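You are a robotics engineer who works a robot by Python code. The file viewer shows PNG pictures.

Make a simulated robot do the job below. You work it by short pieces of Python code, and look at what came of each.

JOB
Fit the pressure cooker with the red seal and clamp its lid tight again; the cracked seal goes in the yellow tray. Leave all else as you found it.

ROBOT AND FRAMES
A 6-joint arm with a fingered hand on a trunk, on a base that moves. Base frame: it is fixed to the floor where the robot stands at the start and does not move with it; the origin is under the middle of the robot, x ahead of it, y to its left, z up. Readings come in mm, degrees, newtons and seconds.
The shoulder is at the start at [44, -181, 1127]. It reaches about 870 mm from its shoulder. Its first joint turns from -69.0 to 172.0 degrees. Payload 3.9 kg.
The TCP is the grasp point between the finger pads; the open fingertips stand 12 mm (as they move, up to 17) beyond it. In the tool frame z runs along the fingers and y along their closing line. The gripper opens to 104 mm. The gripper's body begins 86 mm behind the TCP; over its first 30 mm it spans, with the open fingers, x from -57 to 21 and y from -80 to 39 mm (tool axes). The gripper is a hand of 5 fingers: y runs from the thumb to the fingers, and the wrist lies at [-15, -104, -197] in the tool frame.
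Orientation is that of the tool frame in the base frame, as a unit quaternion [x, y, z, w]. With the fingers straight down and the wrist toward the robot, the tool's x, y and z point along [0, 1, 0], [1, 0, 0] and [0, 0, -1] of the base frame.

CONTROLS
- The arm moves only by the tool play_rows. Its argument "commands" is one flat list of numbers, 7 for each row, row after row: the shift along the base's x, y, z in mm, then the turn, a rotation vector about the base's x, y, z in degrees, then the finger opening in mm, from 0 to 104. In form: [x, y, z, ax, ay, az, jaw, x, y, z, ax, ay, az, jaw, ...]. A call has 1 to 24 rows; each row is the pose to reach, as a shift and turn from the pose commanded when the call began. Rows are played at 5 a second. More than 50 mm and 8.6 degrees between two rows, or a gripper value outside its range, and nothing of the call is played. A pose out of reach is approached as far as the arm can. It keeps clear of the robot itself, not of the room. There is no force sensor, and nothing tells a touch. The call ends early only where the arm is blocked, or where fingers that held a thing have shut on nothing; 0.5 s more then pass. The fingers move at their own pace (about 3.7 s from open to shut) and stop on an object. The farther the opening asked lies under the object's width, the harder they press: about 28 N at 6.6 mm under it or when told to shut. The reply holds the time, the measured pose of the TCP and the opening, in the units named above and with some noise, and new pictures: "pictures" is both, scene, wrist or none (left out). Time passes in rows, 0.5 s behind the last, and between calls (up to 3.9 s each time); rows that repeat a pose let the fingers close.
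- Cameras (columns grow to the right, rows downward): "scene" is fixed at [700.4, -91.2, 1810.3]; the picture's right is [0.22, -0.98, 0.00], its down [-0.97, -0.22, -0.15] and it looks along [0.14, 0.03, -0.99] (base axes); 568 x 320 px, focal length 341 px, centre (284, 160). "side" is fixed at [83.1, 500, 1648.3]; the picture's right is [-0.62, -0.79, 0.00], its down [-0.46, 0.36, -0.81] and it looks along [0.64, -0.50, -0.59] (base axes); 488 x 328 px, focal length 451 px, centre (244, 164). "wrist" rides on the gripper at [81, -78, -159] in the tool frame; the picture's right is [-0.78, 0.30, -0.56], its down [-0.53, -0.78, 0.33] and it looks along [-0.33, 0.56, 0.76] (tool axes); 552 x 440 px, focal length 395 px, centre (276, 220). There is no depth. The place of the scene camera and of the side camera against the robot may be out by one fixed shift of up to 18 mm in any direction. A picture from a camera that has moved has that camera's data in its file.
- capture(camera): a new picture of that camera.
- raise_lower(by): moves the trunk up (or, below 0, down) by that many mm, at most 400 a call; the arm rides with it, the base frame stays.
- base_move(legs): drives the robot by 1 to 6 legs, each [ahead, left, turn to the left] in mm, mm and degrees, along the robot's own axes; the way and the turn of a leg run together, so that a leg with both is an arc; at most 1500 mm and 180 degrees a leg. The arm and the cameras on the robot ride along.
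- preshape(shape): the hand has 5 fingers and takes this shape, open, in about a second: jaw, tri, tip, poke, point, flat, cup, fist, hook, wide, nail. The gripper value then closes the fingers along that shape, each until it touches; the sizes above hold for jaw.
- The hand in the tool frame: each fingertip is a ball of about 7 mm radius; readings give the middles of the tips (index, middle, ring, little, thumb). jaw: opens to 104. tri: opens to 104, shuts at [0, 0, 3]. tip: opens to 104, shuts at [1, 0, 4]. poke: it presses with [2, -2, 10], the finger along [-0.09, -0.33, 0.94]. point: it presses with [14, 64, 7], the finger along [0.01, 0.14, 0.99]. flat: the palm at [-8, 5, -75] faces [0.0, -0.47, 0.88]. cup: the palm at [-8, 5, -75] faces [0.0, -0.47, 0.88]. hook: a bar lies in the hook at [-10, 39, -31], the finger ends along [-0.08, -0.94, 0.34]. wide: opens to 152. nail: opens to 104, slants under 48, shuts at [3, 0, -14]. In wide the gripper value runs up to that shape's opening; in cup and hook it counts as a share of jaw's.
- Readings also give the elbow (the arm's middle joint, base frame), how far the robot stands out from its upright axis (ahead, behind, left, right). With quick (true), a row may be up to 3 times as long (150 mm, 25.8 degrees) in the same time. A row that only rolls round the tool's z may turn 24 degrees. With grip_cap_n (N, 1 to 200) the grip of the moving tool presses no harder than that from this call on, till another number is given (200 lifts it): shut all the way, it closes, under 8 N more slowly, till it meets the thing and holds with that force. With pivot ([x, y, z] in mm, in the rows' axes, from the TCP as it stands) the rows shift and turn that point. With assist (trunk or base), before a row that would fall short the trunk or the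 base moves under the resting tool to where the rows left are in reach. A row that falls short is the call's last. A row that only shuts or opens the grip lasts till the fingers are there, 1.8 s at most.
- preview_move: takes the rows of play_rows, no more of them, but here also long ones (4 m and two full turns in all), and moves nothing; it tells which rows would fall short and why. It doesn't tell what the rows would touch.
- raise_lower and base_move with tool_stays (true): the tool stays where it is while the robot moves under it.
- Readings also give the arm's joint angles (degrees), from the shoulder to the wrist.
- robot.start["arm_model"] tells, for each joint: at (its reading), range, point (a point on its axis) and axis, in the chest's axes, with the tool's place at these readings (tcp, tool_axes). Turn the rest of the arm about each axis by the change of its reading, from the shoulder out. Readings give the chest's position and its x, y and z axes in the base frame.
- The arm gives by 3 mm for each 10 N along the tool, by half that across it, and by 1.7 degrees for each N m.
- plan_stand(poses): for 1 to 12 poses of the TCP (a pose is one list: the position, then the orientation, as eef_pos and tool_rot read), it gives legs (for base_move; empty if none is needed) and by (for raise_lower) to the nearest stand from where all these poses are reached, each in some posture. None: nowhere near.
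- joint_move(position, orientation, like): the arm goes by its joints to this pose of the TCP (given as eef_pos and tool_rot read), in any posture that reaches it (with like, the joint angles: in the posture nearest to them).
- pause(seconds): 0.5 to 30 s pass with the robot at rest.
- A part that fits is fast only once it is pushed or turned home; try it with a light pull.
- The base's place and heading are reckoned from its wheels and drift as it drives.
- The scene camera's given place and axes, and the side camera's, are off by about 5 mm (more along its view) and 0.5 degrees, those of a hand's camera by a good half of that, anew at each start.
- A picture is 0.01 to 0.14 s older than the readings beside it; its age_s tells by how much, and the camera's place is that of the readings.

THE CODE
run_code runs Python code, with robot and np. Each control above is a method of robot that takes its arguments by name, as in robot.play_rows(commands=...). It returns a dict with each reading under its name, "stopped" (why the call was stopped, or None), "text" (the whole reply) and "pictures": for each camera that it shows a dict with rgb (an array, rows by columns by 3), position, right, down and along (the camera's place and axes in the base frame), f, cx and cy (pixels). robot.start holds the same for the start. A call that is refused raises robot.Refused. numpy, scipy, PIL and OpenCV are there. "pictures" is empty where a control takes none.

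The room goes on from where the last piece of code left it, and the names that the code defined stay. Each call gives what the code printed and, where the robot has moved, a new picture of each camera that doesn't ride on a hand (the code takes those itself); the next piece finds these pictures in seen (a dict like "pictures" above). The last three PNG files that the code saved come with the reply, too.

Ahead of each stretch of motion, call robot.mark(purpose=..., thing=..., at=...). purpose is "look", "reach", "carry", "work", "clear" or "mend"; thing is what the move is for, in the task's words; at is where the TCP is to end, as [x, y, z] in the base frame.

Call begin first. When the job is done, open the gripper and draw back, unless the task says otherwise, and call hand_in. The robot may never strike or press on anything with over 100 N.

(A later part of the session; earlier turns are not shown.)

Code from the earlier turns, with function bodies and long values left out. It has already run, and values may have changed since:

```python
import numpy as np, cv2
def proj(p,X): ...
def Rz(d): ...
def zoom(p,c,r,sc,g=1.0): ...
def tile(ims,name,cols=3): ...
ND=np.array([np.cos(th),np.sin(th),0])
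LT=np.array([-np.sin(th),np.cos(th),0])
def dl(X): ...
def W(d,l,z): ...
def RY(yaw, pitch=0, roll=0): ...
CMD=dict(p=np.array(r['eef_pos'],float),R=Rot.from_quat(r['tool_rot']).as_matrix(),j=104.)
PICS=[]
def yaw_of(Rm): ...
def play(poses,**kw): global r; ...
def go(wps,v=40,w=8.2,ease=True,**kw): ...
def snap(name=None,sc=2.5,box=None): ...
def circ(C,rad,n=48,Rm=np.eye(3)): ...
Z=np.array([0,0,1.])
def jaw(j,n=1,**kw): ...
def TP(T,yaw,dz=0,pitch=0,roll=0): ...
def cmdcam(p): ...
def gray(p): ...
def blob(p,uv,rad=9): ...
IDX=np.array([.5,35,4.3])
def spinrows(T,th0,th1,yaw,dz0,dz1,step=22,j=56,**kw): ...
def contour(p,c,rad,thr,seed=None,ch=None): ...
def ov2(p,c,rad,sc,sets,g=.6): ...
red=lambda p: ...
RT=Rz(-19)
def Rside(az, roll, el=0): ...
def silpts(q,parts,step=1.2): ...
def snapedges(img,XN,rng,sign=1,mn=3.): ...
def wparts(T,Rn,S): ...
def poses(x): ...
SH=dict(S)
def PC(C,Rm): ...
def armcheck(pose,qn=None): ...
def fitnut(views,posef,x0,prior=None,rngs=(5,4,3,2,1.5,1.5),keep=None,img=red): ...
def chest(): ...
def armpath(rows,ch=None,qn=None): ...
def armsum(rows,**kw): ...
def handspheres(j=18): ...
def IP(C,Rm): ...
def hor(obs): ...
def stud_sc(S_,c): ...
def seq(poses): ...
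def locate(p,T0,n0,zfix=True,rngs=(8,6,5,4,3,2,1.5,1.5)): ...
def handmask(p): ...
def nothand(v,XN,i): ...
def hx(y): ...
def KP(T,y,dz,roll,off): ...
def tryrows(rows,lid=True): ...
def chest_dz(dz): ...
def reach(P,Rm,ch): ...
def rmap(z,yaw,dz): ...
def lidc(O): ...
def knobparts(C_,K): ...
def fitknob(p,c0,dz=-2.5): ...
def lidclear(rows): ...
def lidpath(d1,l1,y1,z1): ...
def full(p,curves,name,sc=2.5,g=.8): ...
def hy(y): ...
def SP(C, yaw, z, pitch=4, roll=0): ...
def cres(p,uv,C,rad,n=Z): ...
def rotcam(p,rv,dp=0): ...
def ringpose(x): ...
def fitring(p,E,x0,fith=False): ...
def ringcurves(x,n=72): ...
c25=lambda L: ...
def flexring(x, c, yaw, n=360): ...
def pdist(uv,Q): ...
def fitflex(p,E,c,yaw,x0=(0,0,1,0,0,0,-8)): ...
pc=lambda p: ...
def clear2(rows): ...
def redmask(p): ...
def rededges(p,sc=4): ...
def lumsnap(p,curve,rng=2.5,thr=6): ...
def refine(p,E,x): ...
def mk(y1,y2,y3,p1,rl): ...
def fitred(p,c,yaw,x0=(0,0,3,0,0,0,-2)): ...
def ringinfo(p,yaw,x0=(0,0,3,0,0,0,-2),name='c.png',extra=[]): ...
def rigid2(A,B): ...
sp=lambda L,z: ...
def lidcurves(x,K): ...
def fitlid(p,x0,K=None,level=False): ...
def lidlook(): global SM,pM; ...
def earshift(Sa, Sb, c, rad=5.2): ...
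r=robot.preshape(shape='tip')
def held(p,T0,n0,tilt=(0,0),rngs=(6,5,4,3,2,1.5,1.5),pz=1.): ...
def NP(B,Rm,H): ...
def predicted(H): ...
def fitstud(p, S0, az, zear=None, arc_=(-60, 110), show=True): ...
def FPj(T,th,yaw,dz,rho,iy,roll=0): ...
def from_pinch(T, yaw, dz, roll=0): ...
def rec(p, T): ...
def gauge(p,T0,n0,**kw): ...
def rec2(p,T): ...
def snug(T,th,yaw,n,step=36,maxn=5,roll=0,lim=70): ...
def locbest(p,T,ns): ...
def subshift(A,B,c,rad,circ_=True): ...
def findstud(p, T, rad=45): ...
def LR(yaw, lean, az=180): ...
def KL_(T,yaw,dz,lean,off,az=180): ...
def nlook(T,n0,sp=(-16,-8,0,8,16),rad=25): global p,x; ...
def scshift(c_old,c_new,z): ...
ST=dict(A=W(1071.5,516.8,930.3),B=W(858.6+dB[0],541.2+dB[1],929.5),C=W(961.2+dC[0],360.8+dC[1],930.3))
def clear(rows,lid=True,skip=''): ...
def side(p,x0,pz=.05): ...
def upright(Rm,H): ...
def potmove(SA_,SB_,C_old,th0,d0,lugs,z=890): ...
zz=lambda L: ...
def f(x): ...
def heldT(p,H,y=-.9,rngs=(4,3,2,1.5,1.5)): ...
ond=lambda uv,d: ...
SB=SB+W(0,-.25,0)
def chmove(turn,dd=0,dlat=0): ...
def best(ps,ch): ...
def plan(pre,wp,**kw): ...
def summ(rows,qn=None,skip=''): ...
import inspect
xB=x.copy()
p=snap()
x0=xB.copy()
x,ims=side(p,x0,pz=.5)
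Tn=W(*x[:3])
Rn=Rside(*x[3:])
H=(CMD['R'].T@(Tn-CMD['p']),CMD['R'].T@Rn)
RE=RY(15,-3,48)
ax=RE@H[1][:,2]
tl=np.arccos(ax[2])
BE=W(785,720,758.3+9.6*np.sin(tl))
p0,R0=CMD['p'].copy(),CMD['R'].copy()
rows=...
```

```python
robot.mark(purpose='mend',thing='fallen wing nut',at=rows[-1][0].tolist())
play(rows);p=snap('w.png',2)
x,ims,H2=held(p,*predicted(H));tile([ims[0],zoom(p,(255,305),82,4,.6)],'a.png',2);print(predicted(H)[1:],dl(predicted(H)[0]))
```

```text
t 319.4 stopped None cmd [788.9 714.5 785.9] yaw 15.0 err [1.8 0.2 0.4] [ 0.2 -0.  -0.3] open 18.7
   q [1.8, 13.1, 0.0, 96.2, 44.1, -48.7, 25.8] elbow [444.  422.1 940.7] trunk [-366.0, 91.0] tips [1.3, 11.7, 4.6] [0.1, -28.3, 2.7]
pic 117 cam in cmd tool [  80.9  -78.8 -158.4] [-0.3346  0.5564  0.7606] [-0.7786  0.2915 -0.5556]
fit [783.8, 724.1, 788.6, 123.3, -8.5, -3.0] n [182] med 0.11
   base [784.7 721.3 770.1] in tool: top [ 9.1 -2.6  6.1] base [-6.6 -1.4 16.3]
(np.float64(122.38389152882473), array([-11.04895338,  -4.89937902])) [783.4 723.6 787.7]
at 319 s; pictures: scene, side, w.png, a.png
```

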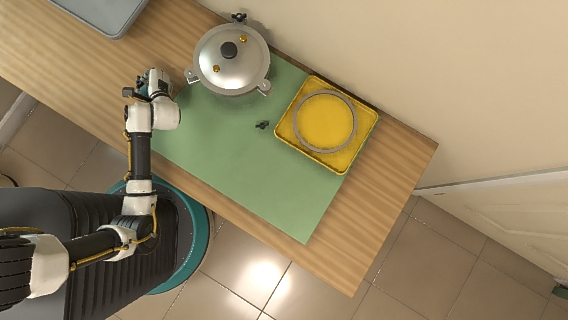

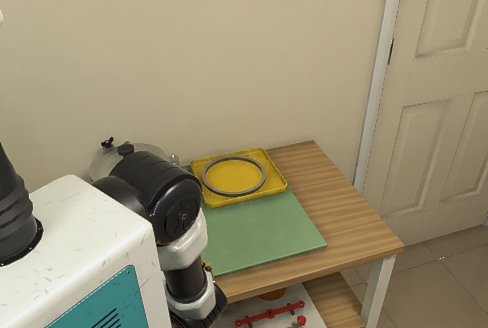

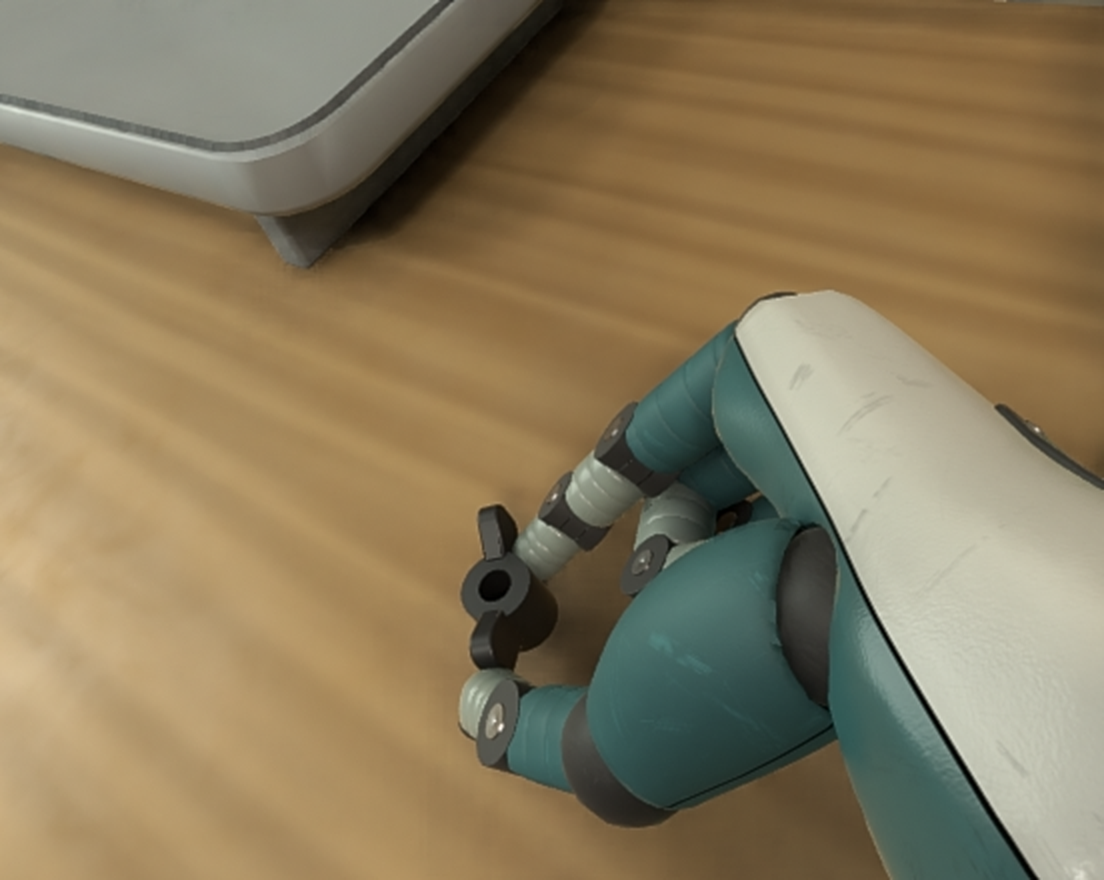

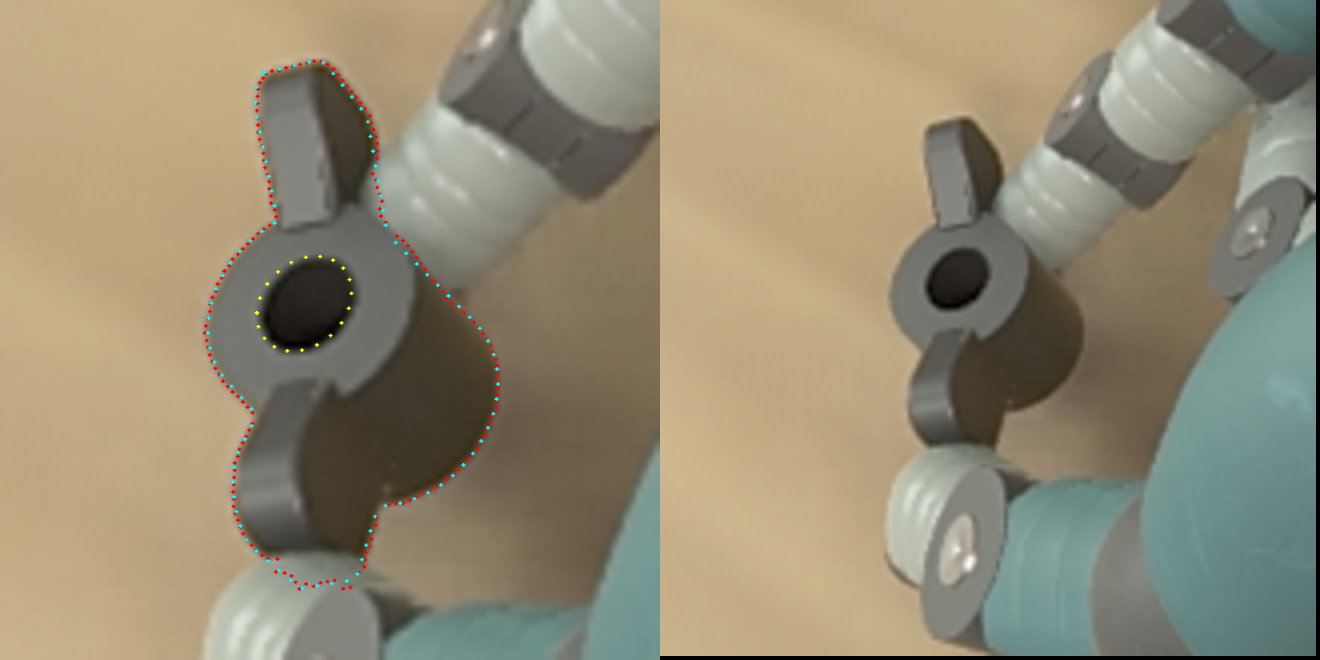

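```python
p0,R0=CMD['p'].copy(),CMD['R'].copy();H=H2
play([(p0-Z*4,R0,0),(p0-Z*8,R0,0),(p0-Z*10.3,R0,0),(p0-Z*10.3,R0,0),(p0-Z*10.3,R0,28),(p0-Z*10.3,R0,48)])
p=snap()
x,ims=locate(p,W(784.5,722,758.3+18.8),123);tile([ims[0],zoom(p,(255,305),82,4,.6)],'a.png',2)
```

```text
t 322.0 stopped None cmd [788.9 714.5 775.6] yaw 15.0 err [ 0.8 -1.   1.3] [ 0.2 -0.1 -0.1] open 46.9
   q [1.9, 12.8, 0.0, 94.4, 45.0, -47.5, 24.0] elbow [440.4 427.2 939.6] trunk [-366.0, 91.0] tips [0.2, 31.3, 4.2] [0.1, -32.2, 2.8]
pic 118 cam in cmd tool [  80.7  -78.1 -159.1] [-0.334   0.5579  0.7597] [-0.778   0.2917 -0.5563]
fit [785.5, 724.5, 777.1, 123.4] n [176] med 0.28
   by reported camera [785.5 724.9 777.1]
at 322 s; pictures: scene, side, a.png
```

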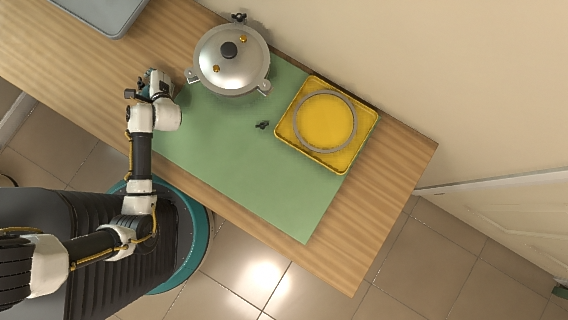

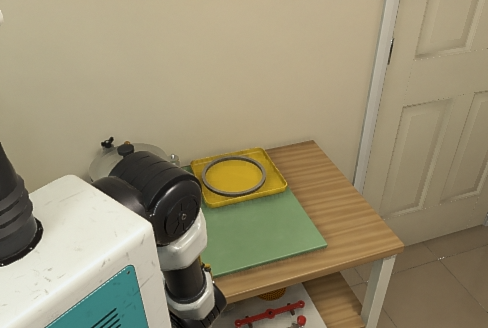

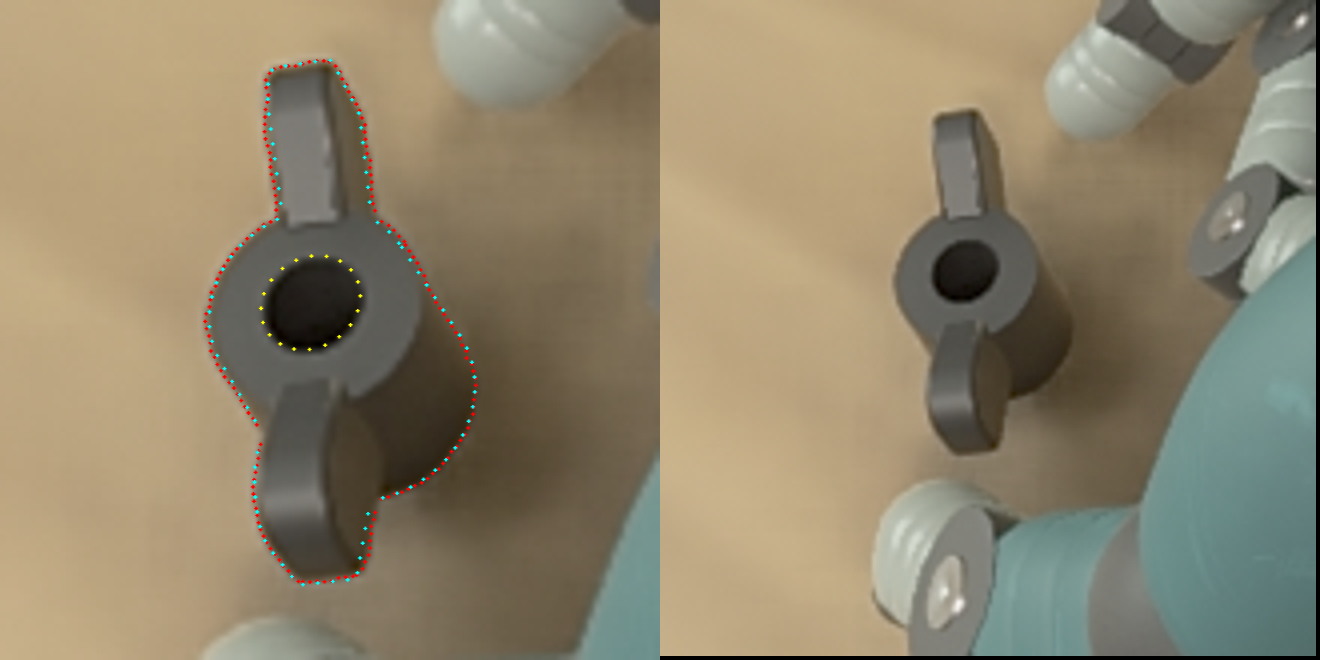

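```python
TB=W(*x[:3]);nB=x[3];p0,R0=CMD['p'].copy(),CMD['R'].copy()
rows=plan([],[(p0+Z*20+hy(205)*2,RY(17,-2,38),48,10),(*TP(TB,55,26,0,16),40),(*TP(TB,110,22),32)],w=8.2)
summ(rows)
def nutclear(rows,T,n):
    P=np.concatenate(wparts(T,RT@Rz(n),SH));out=[]
    for a,b,j in rows:
        Hs=handspheres(j);X=a+Hs[:,:3]@b.T;out.append(round(float((np.linalg.norm(X[:,None]-P[None],axis=2).min(1)-Hs[:,3]).min()),1))
    return out
print(nutclear(rows,TB,nB))
summ(rows+[(*TP(TB,110,-2),32)])
```

```text
15 err 0.0 [  2.   7.   0.  79.  35. -96. -73.] [ 27.  12.   0.  98.  44. -50.  24.] [2. 1. 0. 3. 6. 5. 8.] {'pot': (72, 26), 'dome': (89, 26), 'stud': (49, 26), 'lug': (52, 26), 'wall': (234, 26), 'floor': (10, 0)} every row is in reach
fingertips at the last pose, as now bent (base f
[3.5, 4.2, 5.9, 5.9, 6.6, 5.8, 6.6, 7.8, 8.8, 10.0, 11.4, 13.0, 14.1, 13.9, 13.9]
16 err 0.0 [  2.   7.   0.  75.  35. -96. -76.] [ 27.  12.   0.  98.  44. -50.  24.] [2. 1. 0. 4. 6. 5. 8.] {'pot': (64, 26), 'dome': (84, 26), 'stud': (48, 26), 'lug': (46, 26), 'wall': (234, 26), 'floor': (2, 0)} every row is in reach
fingertips at the last pose, as now bent (base f
at 322 s; pictures: scene, side
```

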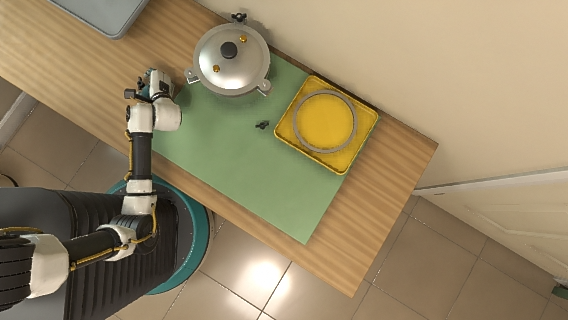

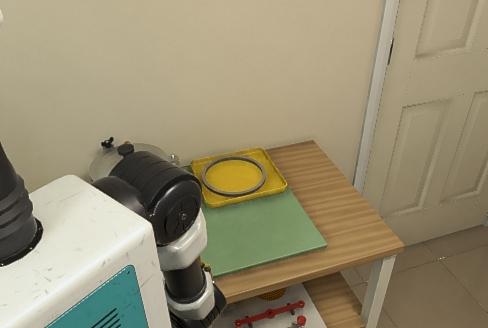

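```python
robot.mark(purpose='reach',thing='wing nut',at=TP(TB,110,-2)[0].tolist())
play(rows,grip_cap_n=200);p=snap()
x,ims=locate(p,TB,nB);tile([ims[0],zoom(p,(255,305),82,4,.6)],'a.png',2)
```

```text
t 325.5 stopped None cmd [785.7 724.8 796.2] yaw 110.0 err [ 1.  -0.6  0.2] [ 0.3  0.  -0.3] open 30.5
   q [26.4, 7.2, 0.0, 80.3, 43.5, -96.1, -72.5] elbow [536.6 521.6 977.4] trunk [-366.0, 91.0] tips [0.1, 23.1, 4.3] [0.2, -25.1, 3.2]
pic 119 cam in cmd tool [  81.3  -79.3 -158.2] [-0.337   0.5591  0.7575] [-0.7773  0.2889 -0.559 ]
fit [786.4, 724.9, 777.1, 123.6] n [166] med 0.31
   by reported camera [786.2 723.7 777.1]
at 326 s; pictures: scene, side, a.png
```

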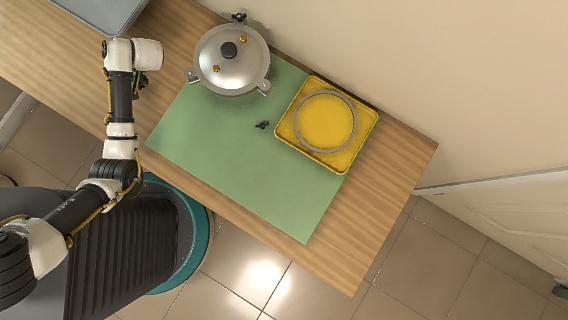

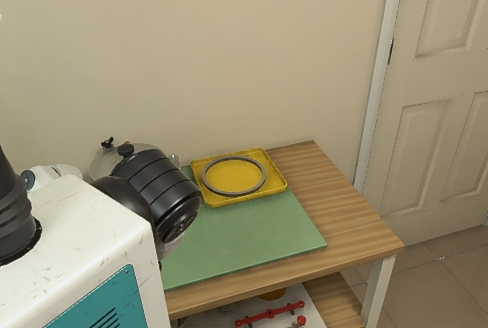

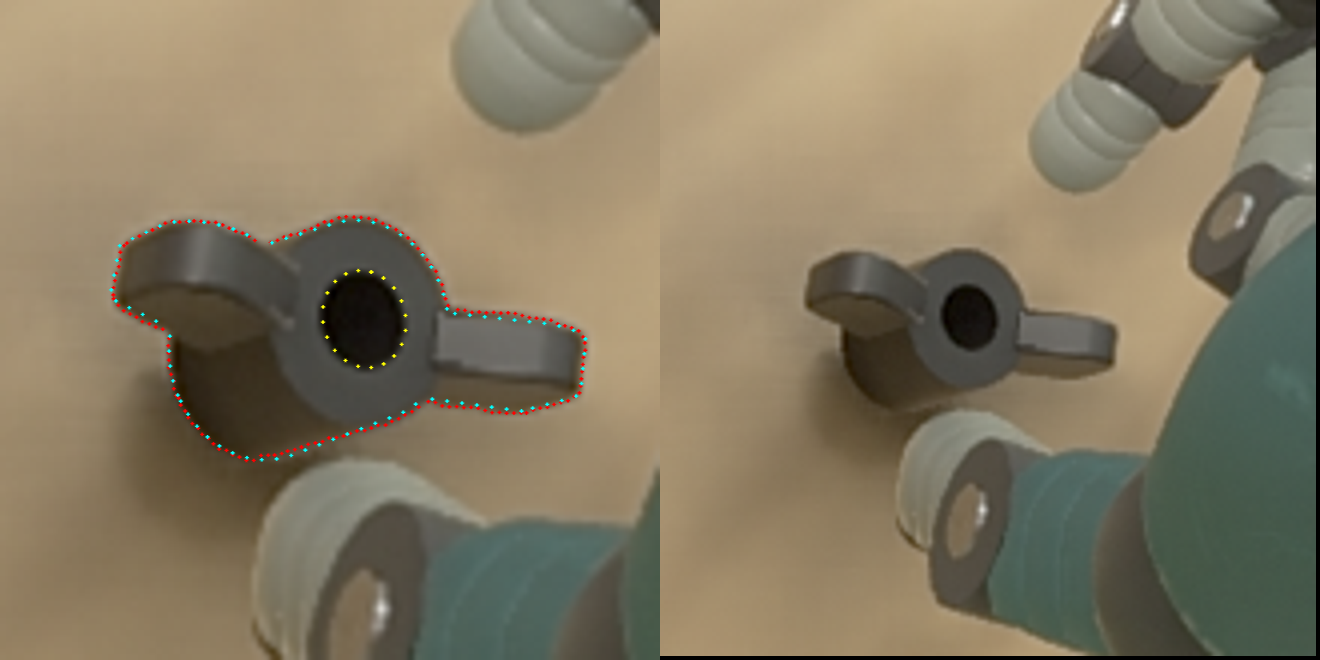

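```python
TB=W(786.2,724.8,777.1);nB=x[3]
go([(*TP(TB,112,-1.5),32,12)]);jaw(0,3,grip_cap_n=12);p=snap()
x,ims,H=held(p,TB,nB);tile([ims[0],zoom(p,(255,305),82,4,.6)],'a.png',2)
```

```text
t 326.6 stopped None cmd [786.4 725.2 772.7] yaw 112.0 err [ 0.3 -0.2  0.7] [ 0.4  0.4 -0.3] open 30.5
   q [27.5, 6.9, 0.0, 74.4, 43.4, -93.9, -77.4] elbow [543.2 524.9 979.3] trunk [-366.0, 91.0] tips [0.1, 23.1, 4.3] [0.2, -25.1, 3.2]
t 328.6 stopped None cmd [786.4 725.2 772.7] yaw 112.0 err [ 0.3 -0.3  0.5] [ 0.4  0.4 -0.3] open 13.6
   q [27.5, 6.9, 0.0, 74.4, 43.5, -93.9, -77.4] elbow [543.2 524.9 979.3] trunk [-366.0, 91.0] tips [1.1, 12.4, 3.7] [-1.0, -14.0, 2.9]
pic 120 cam in cmd tool [  80.1  -80.6 -157.3] [-0.3337  0.5601  0.7582] [-0.781   0.2861 -0.5552]
fit [786.0, 724.5, 780.0, 131.3, -3.2, -2.2] n [139] med 0.27
   base [786.7 723.5 761.2] in tool: top [ 0.6 -0.5 -7.3] base [ 0.3 -1.7 11.5]
at 329 s; pictures: scene, side, a.png
```

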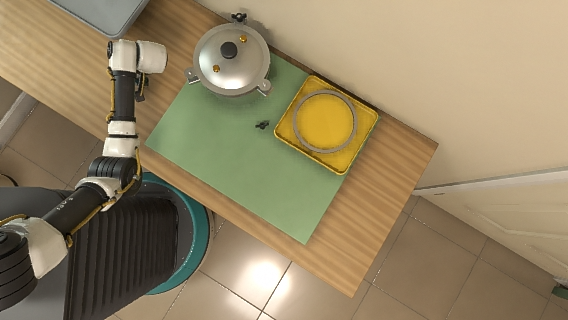

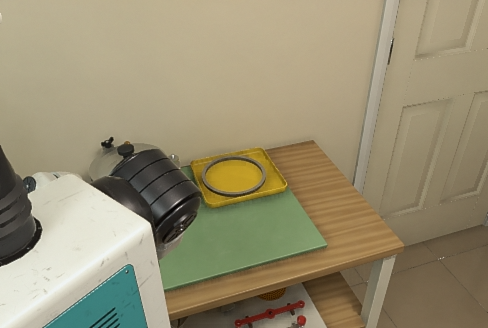

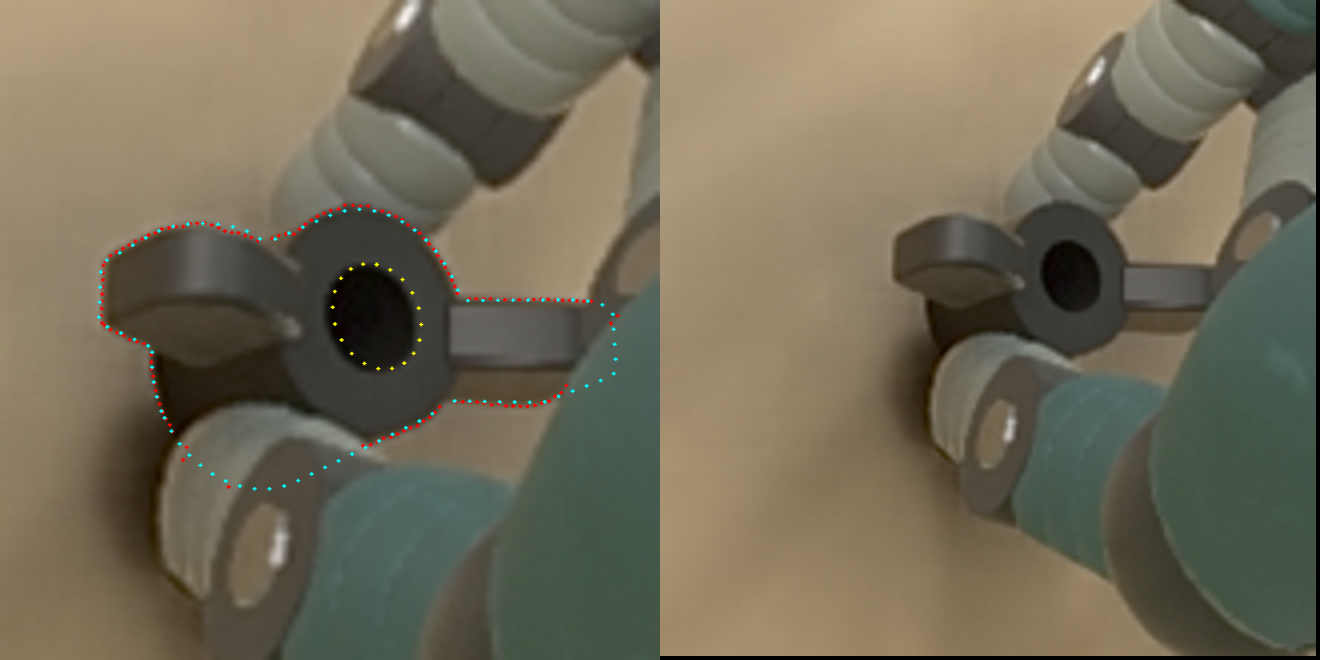

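```python
p0,R0=CMD['p'].copy(),CMD['R'].copy();print(dl(SB))
RB=upright(RY(55),H)
rows=plan([],[(p0+Z*60,R0,0,25),(W(800,690,930),RY(90),0),(NP(SB+Z*50,RB,H)[0]+W(-12,25,0),RY(62),0,30),(*NP(SB+Z*14,RB,H),0,14)],w=8.2)
summ(rows,skip='B');c_=clear(rows,skip='B')
assert min(c_[k][0] for k in('pot','dome','lug','stud'))>8
robot.mark(purpose='carry',thing='wing nut',at=NP(SB-Z*10,RB,H)[0].tolist())
play(rows);p=snap('w.png',2)
x,ims,H=held(p,*predicted(H));S_,im=fitstud(p,SB,142,916.6,(-60,110));tile([ims[0],im.resize((660,660))],'a.png',2)
```

```text
[868.4 545.  929.4]
16 err 0.0 [   9.    7.    0.   76.   43. -102.  -77.] [ 28.  52.   0. 111.  61. -69.  -7.] [ 3.  6.  0.  8.  2.  5. 10.] {'pot': (33, 5), 'dome': (42, 5), 'stud': (145, 15), 'lug': (31, 5), 'wall': (192, 17), 'floor': (15, 0)} every row is in reach
fingertips at the last pose, as now bent (base f
t 332.3 stopped None cmd [869.3 545.5 954.9] yaw 55.0 err [0.5 1.2 0.1] [ 0.2 -0.4 -0.2] open 13.7
   q [8.3, 52.0, 0.0, 111.6, 60.6, -68.8, -5.4] elbow [ 555.7  277.9 1061.2] trunk [-366.0, 91.0] tips [1.1, 12.4, 3.7] [1.0, -14.3, 2.5]
pic 121 cam in cmd tool [  82.1  -79.5 -158.2] [-0.3369  0.56    0.7569] [-0.777   0.2886 -0.5595]
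fit [867.7, 545.3, 962.2, 70.3, 0.7, -0.1] n [144] med 0.28
   base [867.7 545.6 943.4] in tool: top [ 1.4 -0.6 -7.2] base [ 1.2 -1.6 11.5]
ear [865.7 545.3 935.2]
at 332 s; pictures: scene, side, w.png, a.png
```

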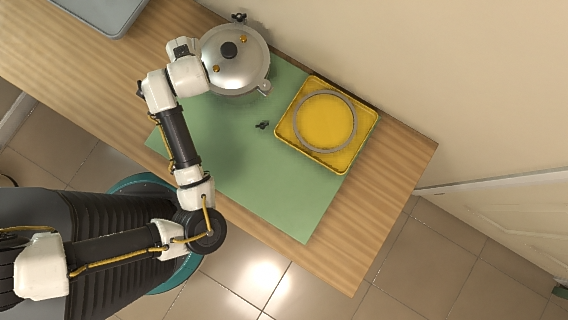

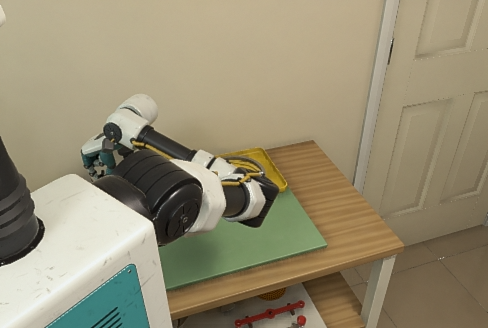

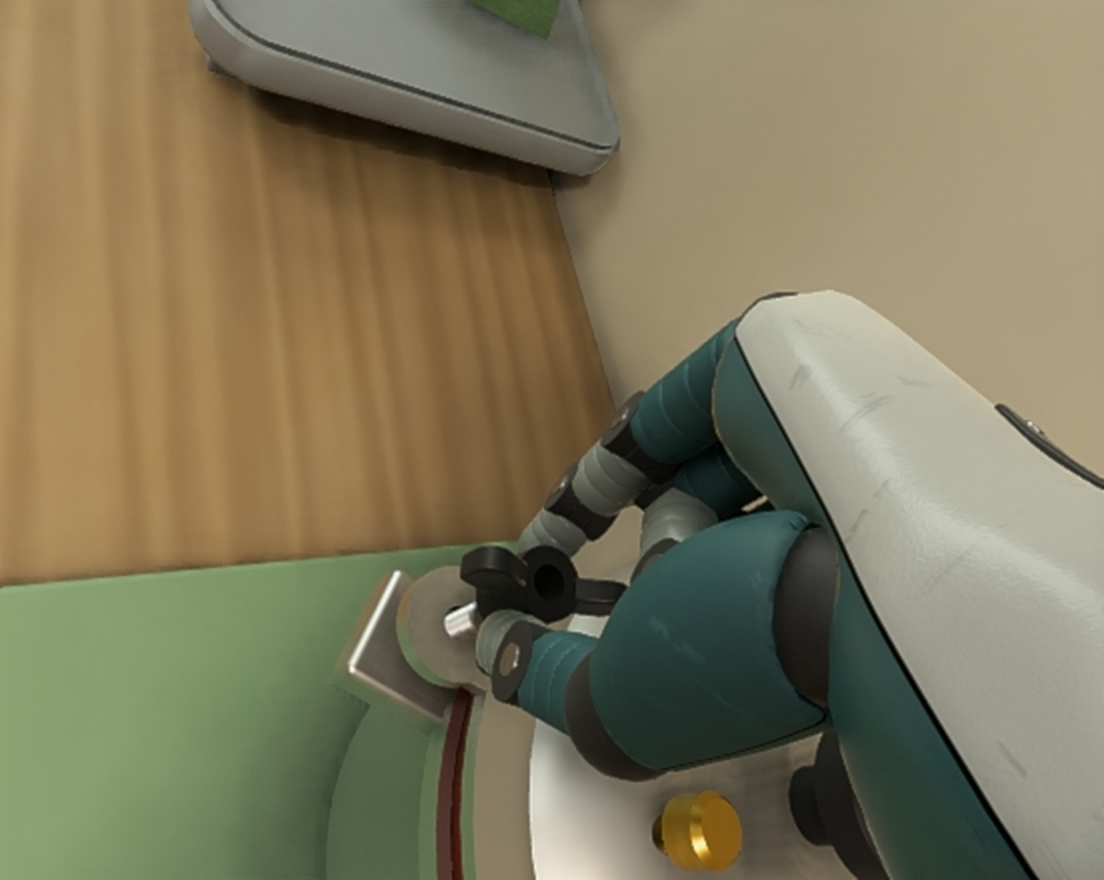

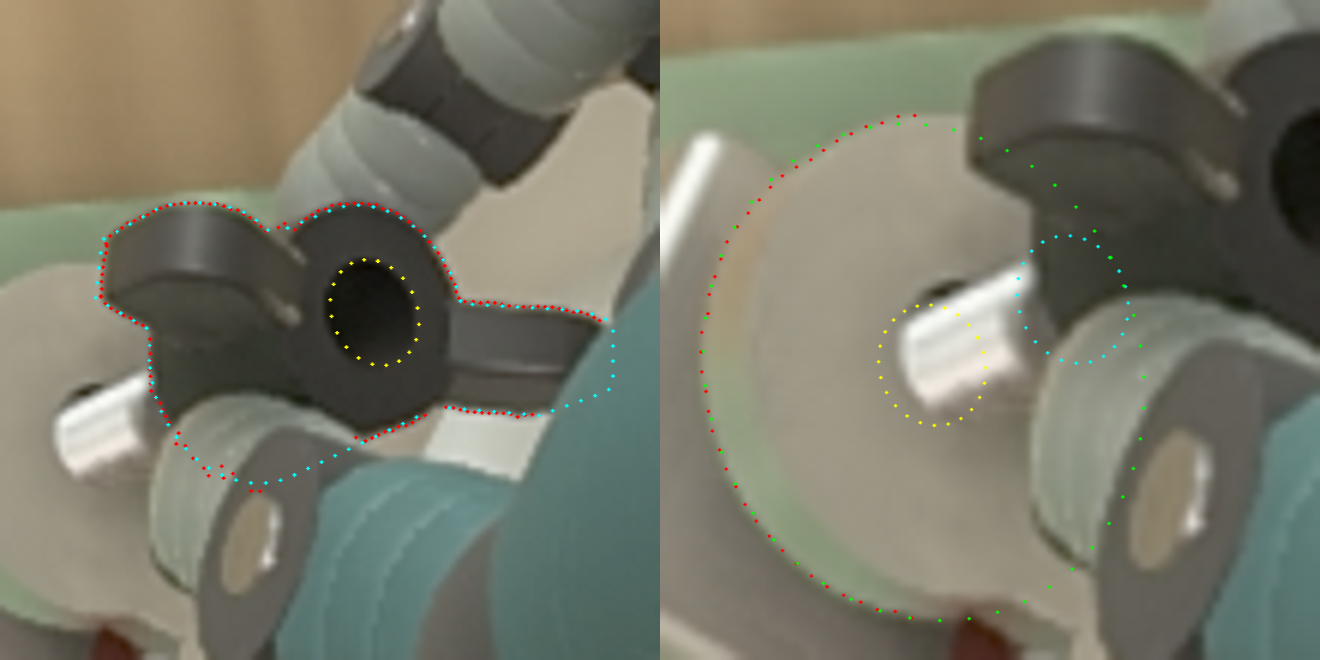

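```python
v=cmdcam(p);c=proj(v,SB-Z*6);print(c)
ims=[ov2(v,c,22,15,[proj(v,circ(S,4,36)),proj(v,circ(S-Z*12.8,4,36))],g=.7) for S in(SB,)]+[zoom(p,tuple(np.round(c).astype(int)),22,15,.7)]
tile(ims,'a.png',2)
print('px per mm: depth',proj(v,SB+ND)-proj(v,SB),'lat',proj(v,SB+LT)-proj(v,SB),'z',proj(v,SB+Z)-proj(v,SB))
```

```text
[235.89389624 309.84175321]
px per mm: depth [ 1.58920241 -0.249143  ] lat [-0.39552986 -1.86454992] z [ 0.9488556  -0.43721489]
at 332 s; pictures: a.png
```

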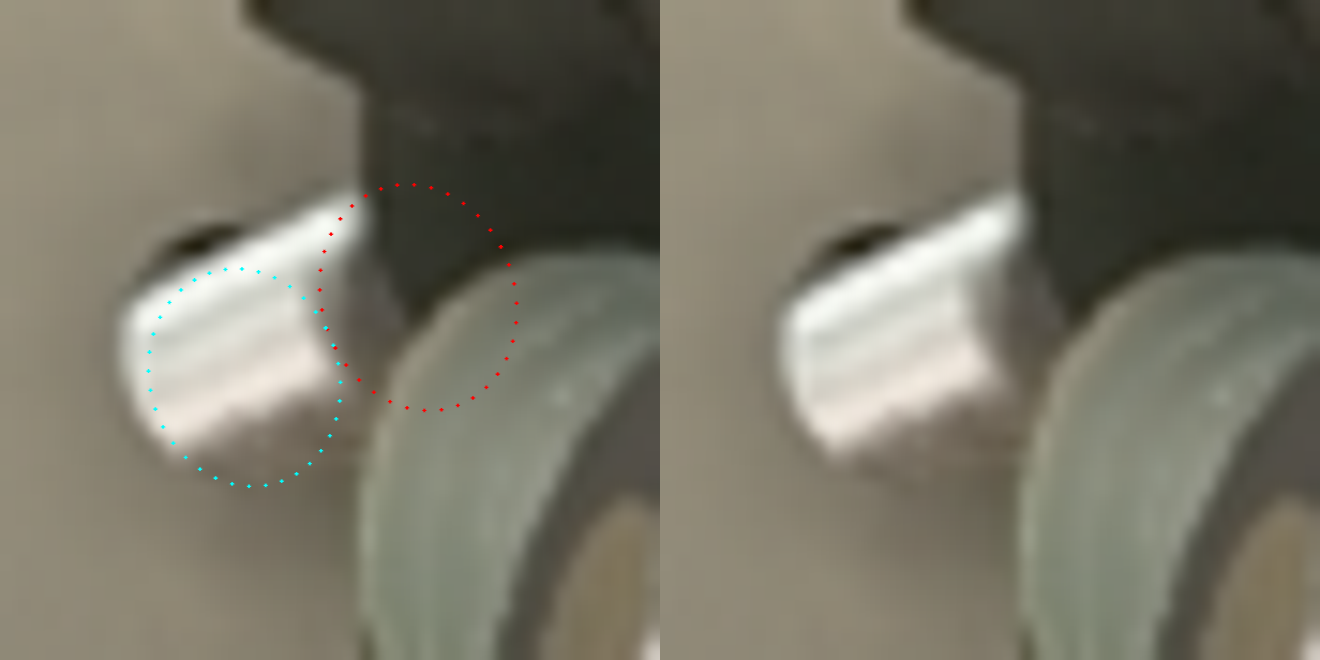

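```python
SB=W(867.7,545.4,929.6);ST['B']=SB;RB=CMD['R'].copy();pA=p
play([(*NP(SB+Z*d,RB,H),0) for d in(8,3,0,-2.5,-4.5)]);p=snap()
x,ims,H2=held(p,*predicted(H));tile([ims[0],zoom(p,(255,305),82,4,.6)],'a.png',2)
```

```text
t 333.6 stopped None cmd [869.3 545.3 936.7] yaw 55.0 err [ 0.1 -1.1  0. ] [ 0.1 -0.2 -0.2] open 13.6
   q [7.4, 50.0, 0.0, 110.2, 59.2, -68.0, -7.4] elbow [ 552.   282.6 1054.1] trunk [-366.0, 91.0] tips [1.1, 12.4, 3.7] [-0.3, -14.2, 3.0]
pic 122 cam in cmd tool [  81.2  -78.1 -158.3] [-0.3339  0.56    0.7583] [-0.7764  0.2927 -0.5582]
fit [868.6, 544.8, 943.8, 72.9, 1.1, 1.7] n [139] med 0.27
   base [868.1 545.2 925. ] in tool: top [ 0.4 -0.3 -7.1] base [ 0.8 -1.6 11.6]
at 334 s; pictures: scene, side, a.png
```

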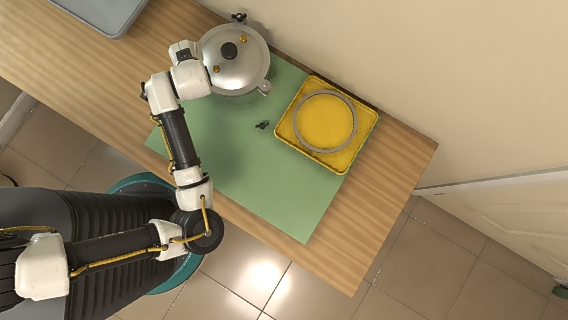

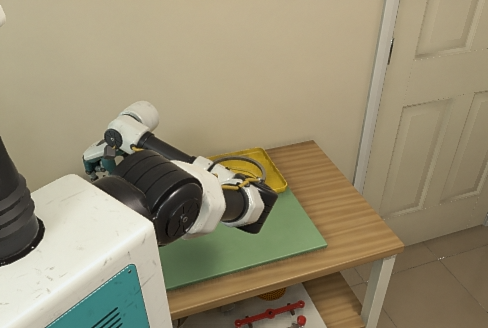

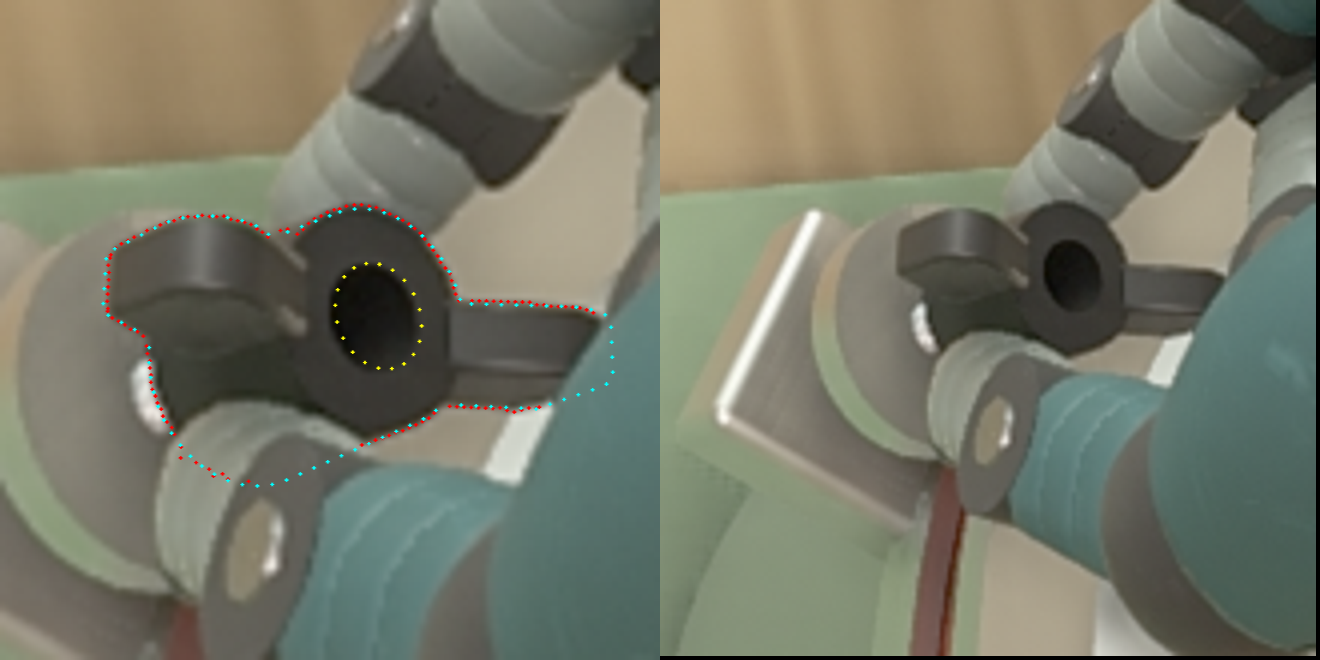

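```python
play([(*NP(SB+Z*d,RB,H),0) for d in(-8,-11.5,-13.5)]);p=snap()
x,ims,H2=held(p,*predicted(H));rec2(p,W(*x[:3]));tile([ims[0],zoom(p,(255,305),82,4,.6)],'a.png',2)
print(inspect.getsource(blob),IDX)
```

```text
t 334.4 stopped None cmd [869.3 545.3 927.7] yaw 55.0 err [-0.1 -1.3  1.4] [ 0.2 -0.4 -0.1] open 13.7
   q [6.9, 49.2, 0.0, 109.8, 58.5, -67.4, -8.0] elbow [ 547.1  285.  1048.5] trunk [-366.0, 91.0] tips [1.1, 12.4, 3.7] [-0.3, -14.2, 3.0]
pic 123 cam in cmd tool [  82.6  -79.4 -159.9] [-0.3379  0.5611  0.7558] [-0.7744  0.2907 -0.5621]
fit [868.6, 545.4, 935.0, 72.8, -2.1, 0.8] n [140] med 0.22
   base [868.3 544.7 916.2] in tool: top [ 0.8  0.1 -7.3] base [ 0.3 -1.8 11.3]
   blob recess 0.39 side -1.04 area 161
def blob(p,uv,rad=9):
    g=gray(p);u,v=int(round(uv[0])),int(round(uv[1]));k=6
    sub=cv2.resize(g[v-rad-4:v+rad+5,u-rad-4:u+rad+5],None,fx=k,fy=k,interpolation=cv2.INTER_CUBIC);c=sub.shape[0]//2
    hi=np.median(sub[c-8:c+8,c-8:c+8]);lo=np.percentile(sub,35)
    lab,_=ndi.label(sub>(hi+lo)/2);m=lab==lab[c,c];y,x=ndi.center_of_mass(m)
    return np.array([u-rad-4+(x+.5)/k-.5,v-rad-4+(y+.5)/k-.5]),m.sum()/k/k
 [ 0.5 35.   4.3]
at 334 s; pictures: scene, side, a.png
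```

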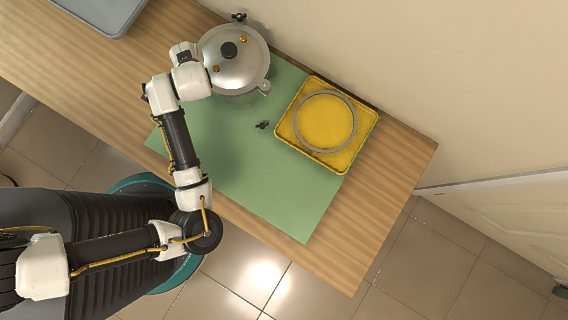

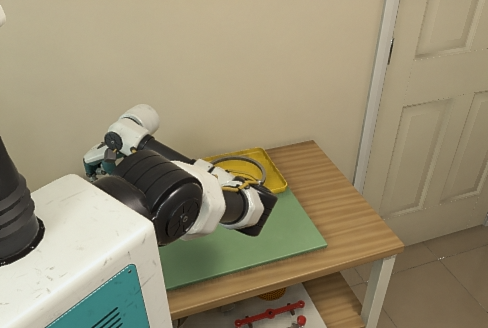

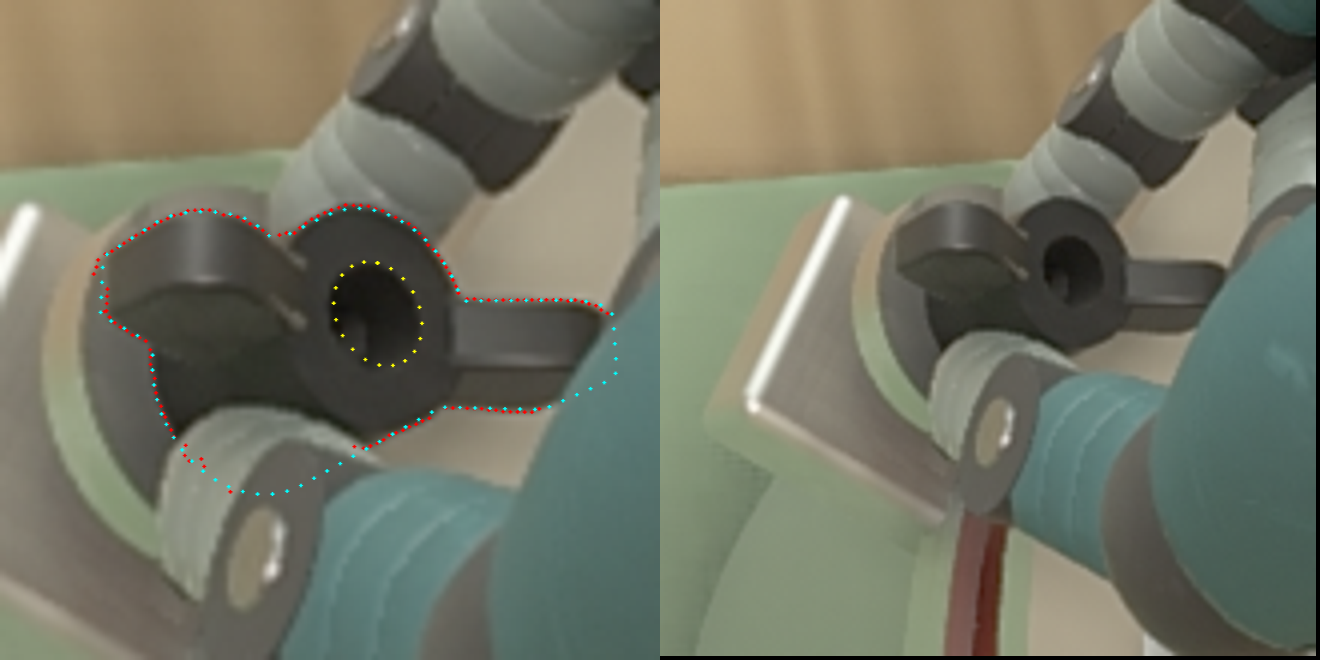

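```python
for i in range(55,len(PICS)):
    c=PICS[i]['cmd'];d=dl(c['p'])
    if d[0]>1030: print(i,d,round(yaw_of(c['R'])),c['j'],PICS[i]['r']['time'])
```

```text
87 [1069.2  538.3  958.4] -30 0 250.5
88 [1067.   537.1  940.4] -30 0 251.8
89 [1067.   536.8  930.9] -30 0 252.7
90 [1044.4  573.5  936.8] -30 56 259.4
92 [1052.2  546.4  933.6] -30 56 266.4
93 [1042.9  538.5  933.5] -30 56 267.9
94 [1031.1  537.5  933.4] -30 56 269.2
99 [1039.8  575.4  933.3] -30 56 275.4
100 [1051.   567.   933.3] -30 56 276.7
101 [1053.6  553.3  933.3] -30 56 278.1
102 [1046.4  541.3  933.3] -30 56 279.5
103 [1069.7  514.9  951.6] 37 25 281.8
104 [1070.4  519.4  933.1] 3 25 283.6
105 [1071.6  520.   933.1] -15 25 284.9
106 [1072.7  519.3  933. ] -34 25 286.0
at 334 s; pictures: none, as the robot has not moved
```

```python
tile([zoom(PICS[89],(274,290),22,15,.45),zoom(p,(274,290),22,15,.45)],'a.png',2)
```

```text
at 334 s; pictures: a.png
```

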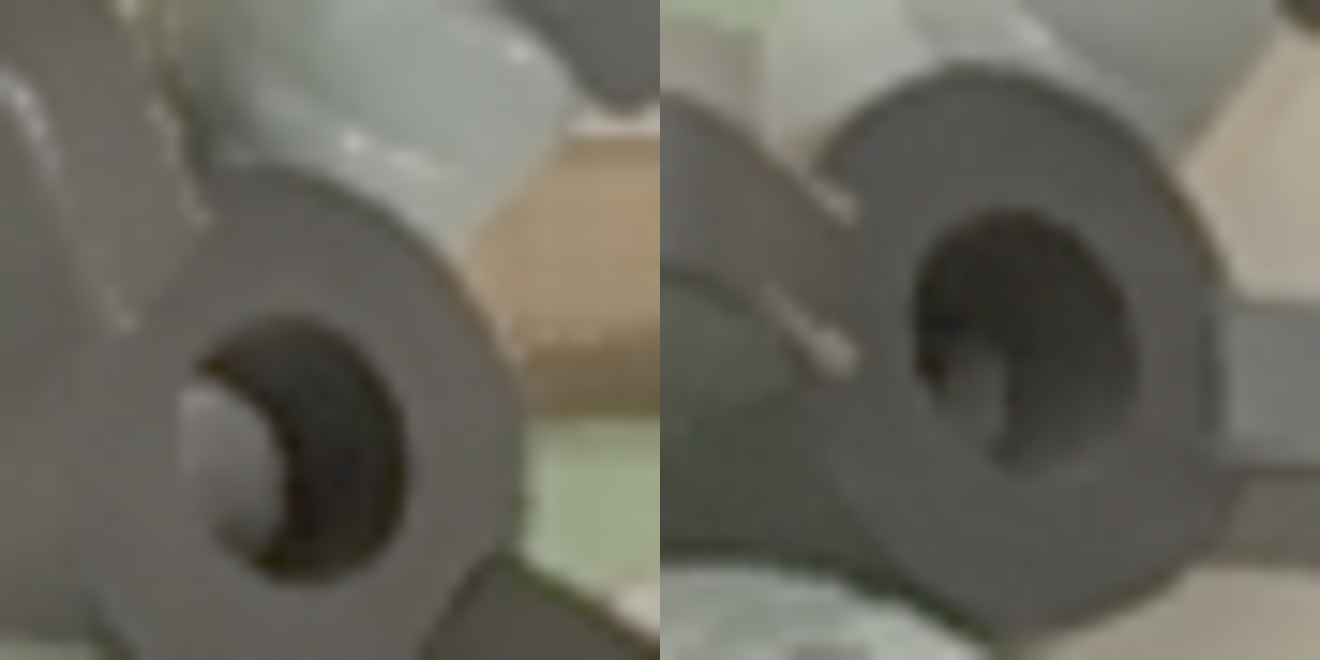

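```python
ON='AB';TBs=W(868.2,545.1,929.6)
rows=from_pinch(TBs,55,5.5)+spinrows(TBs,-35,-350,55,5.5,4.8,step=30,rho=20.5)
summ(rows,skip='B');c_=clear(rows,skip='B');assert min(c_[k][0] for k in('dome','stud'))>5
robot.mark(purpose='work',thing='wing nut',at=rows[-1][0].tolist())
play(rows,grip_cap_n=200);p=snap('w.png',2)
x,ims=locbest(p,TBs+Z*4.5,[55,63,71,79]);rec2(p,W(*x[:3]));tile([ims[0],zoom(p,tuple(np.round(proj(cmdcam(p),W(*x[:3]))).astype(int)),22,15,.45)],'a.png',2)
```

```text
16 err 0.0 [-10.  46.   0. 107.  56. -75. -10.] [ 11.  73.   0. 118.  69. -50.   3.] [5. 6. 0. 2. 3. 7. 3.] {'pot': (10, 5), 'dome': (16, 0), 'stud': (125, 16), 'lug': (5, 5), 'wall': (186, 17), 'floor': (144, 5)} every row is in reach
fingertips at the last pose, as now bent (base f
t 338.9 stopped None cmd [868.7 519.7 937.2] yaw 55.0 err [ 0.7 -0.7  0.4] [ 0.3 -0.2 -0.1] open 58.2
   q [6.2, 54.4, 0.0, 109.7, 61.9, -69.0, -7.3] elbow [ 556.1  265.9 1076.3] trunk [-366.0, 91.0] tips [0.3, 36.5, 3.7] [0.2, -36.2, 2.5]
pic 124 cam in cmd tool [  80.7  -78.4 -158.2] [-0.3343  0.5594  0.7585] [-0.7775  0.2913 -0.5574]
nut [869.1 545.9 934.1  74.5] [(2663, 55), (5803, 74), (5803, 74), (5803, 74)]
   blob recess -1.11 side -0.26 area 142
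at 339 s; pictures: scene, side, w.png, a.png
```

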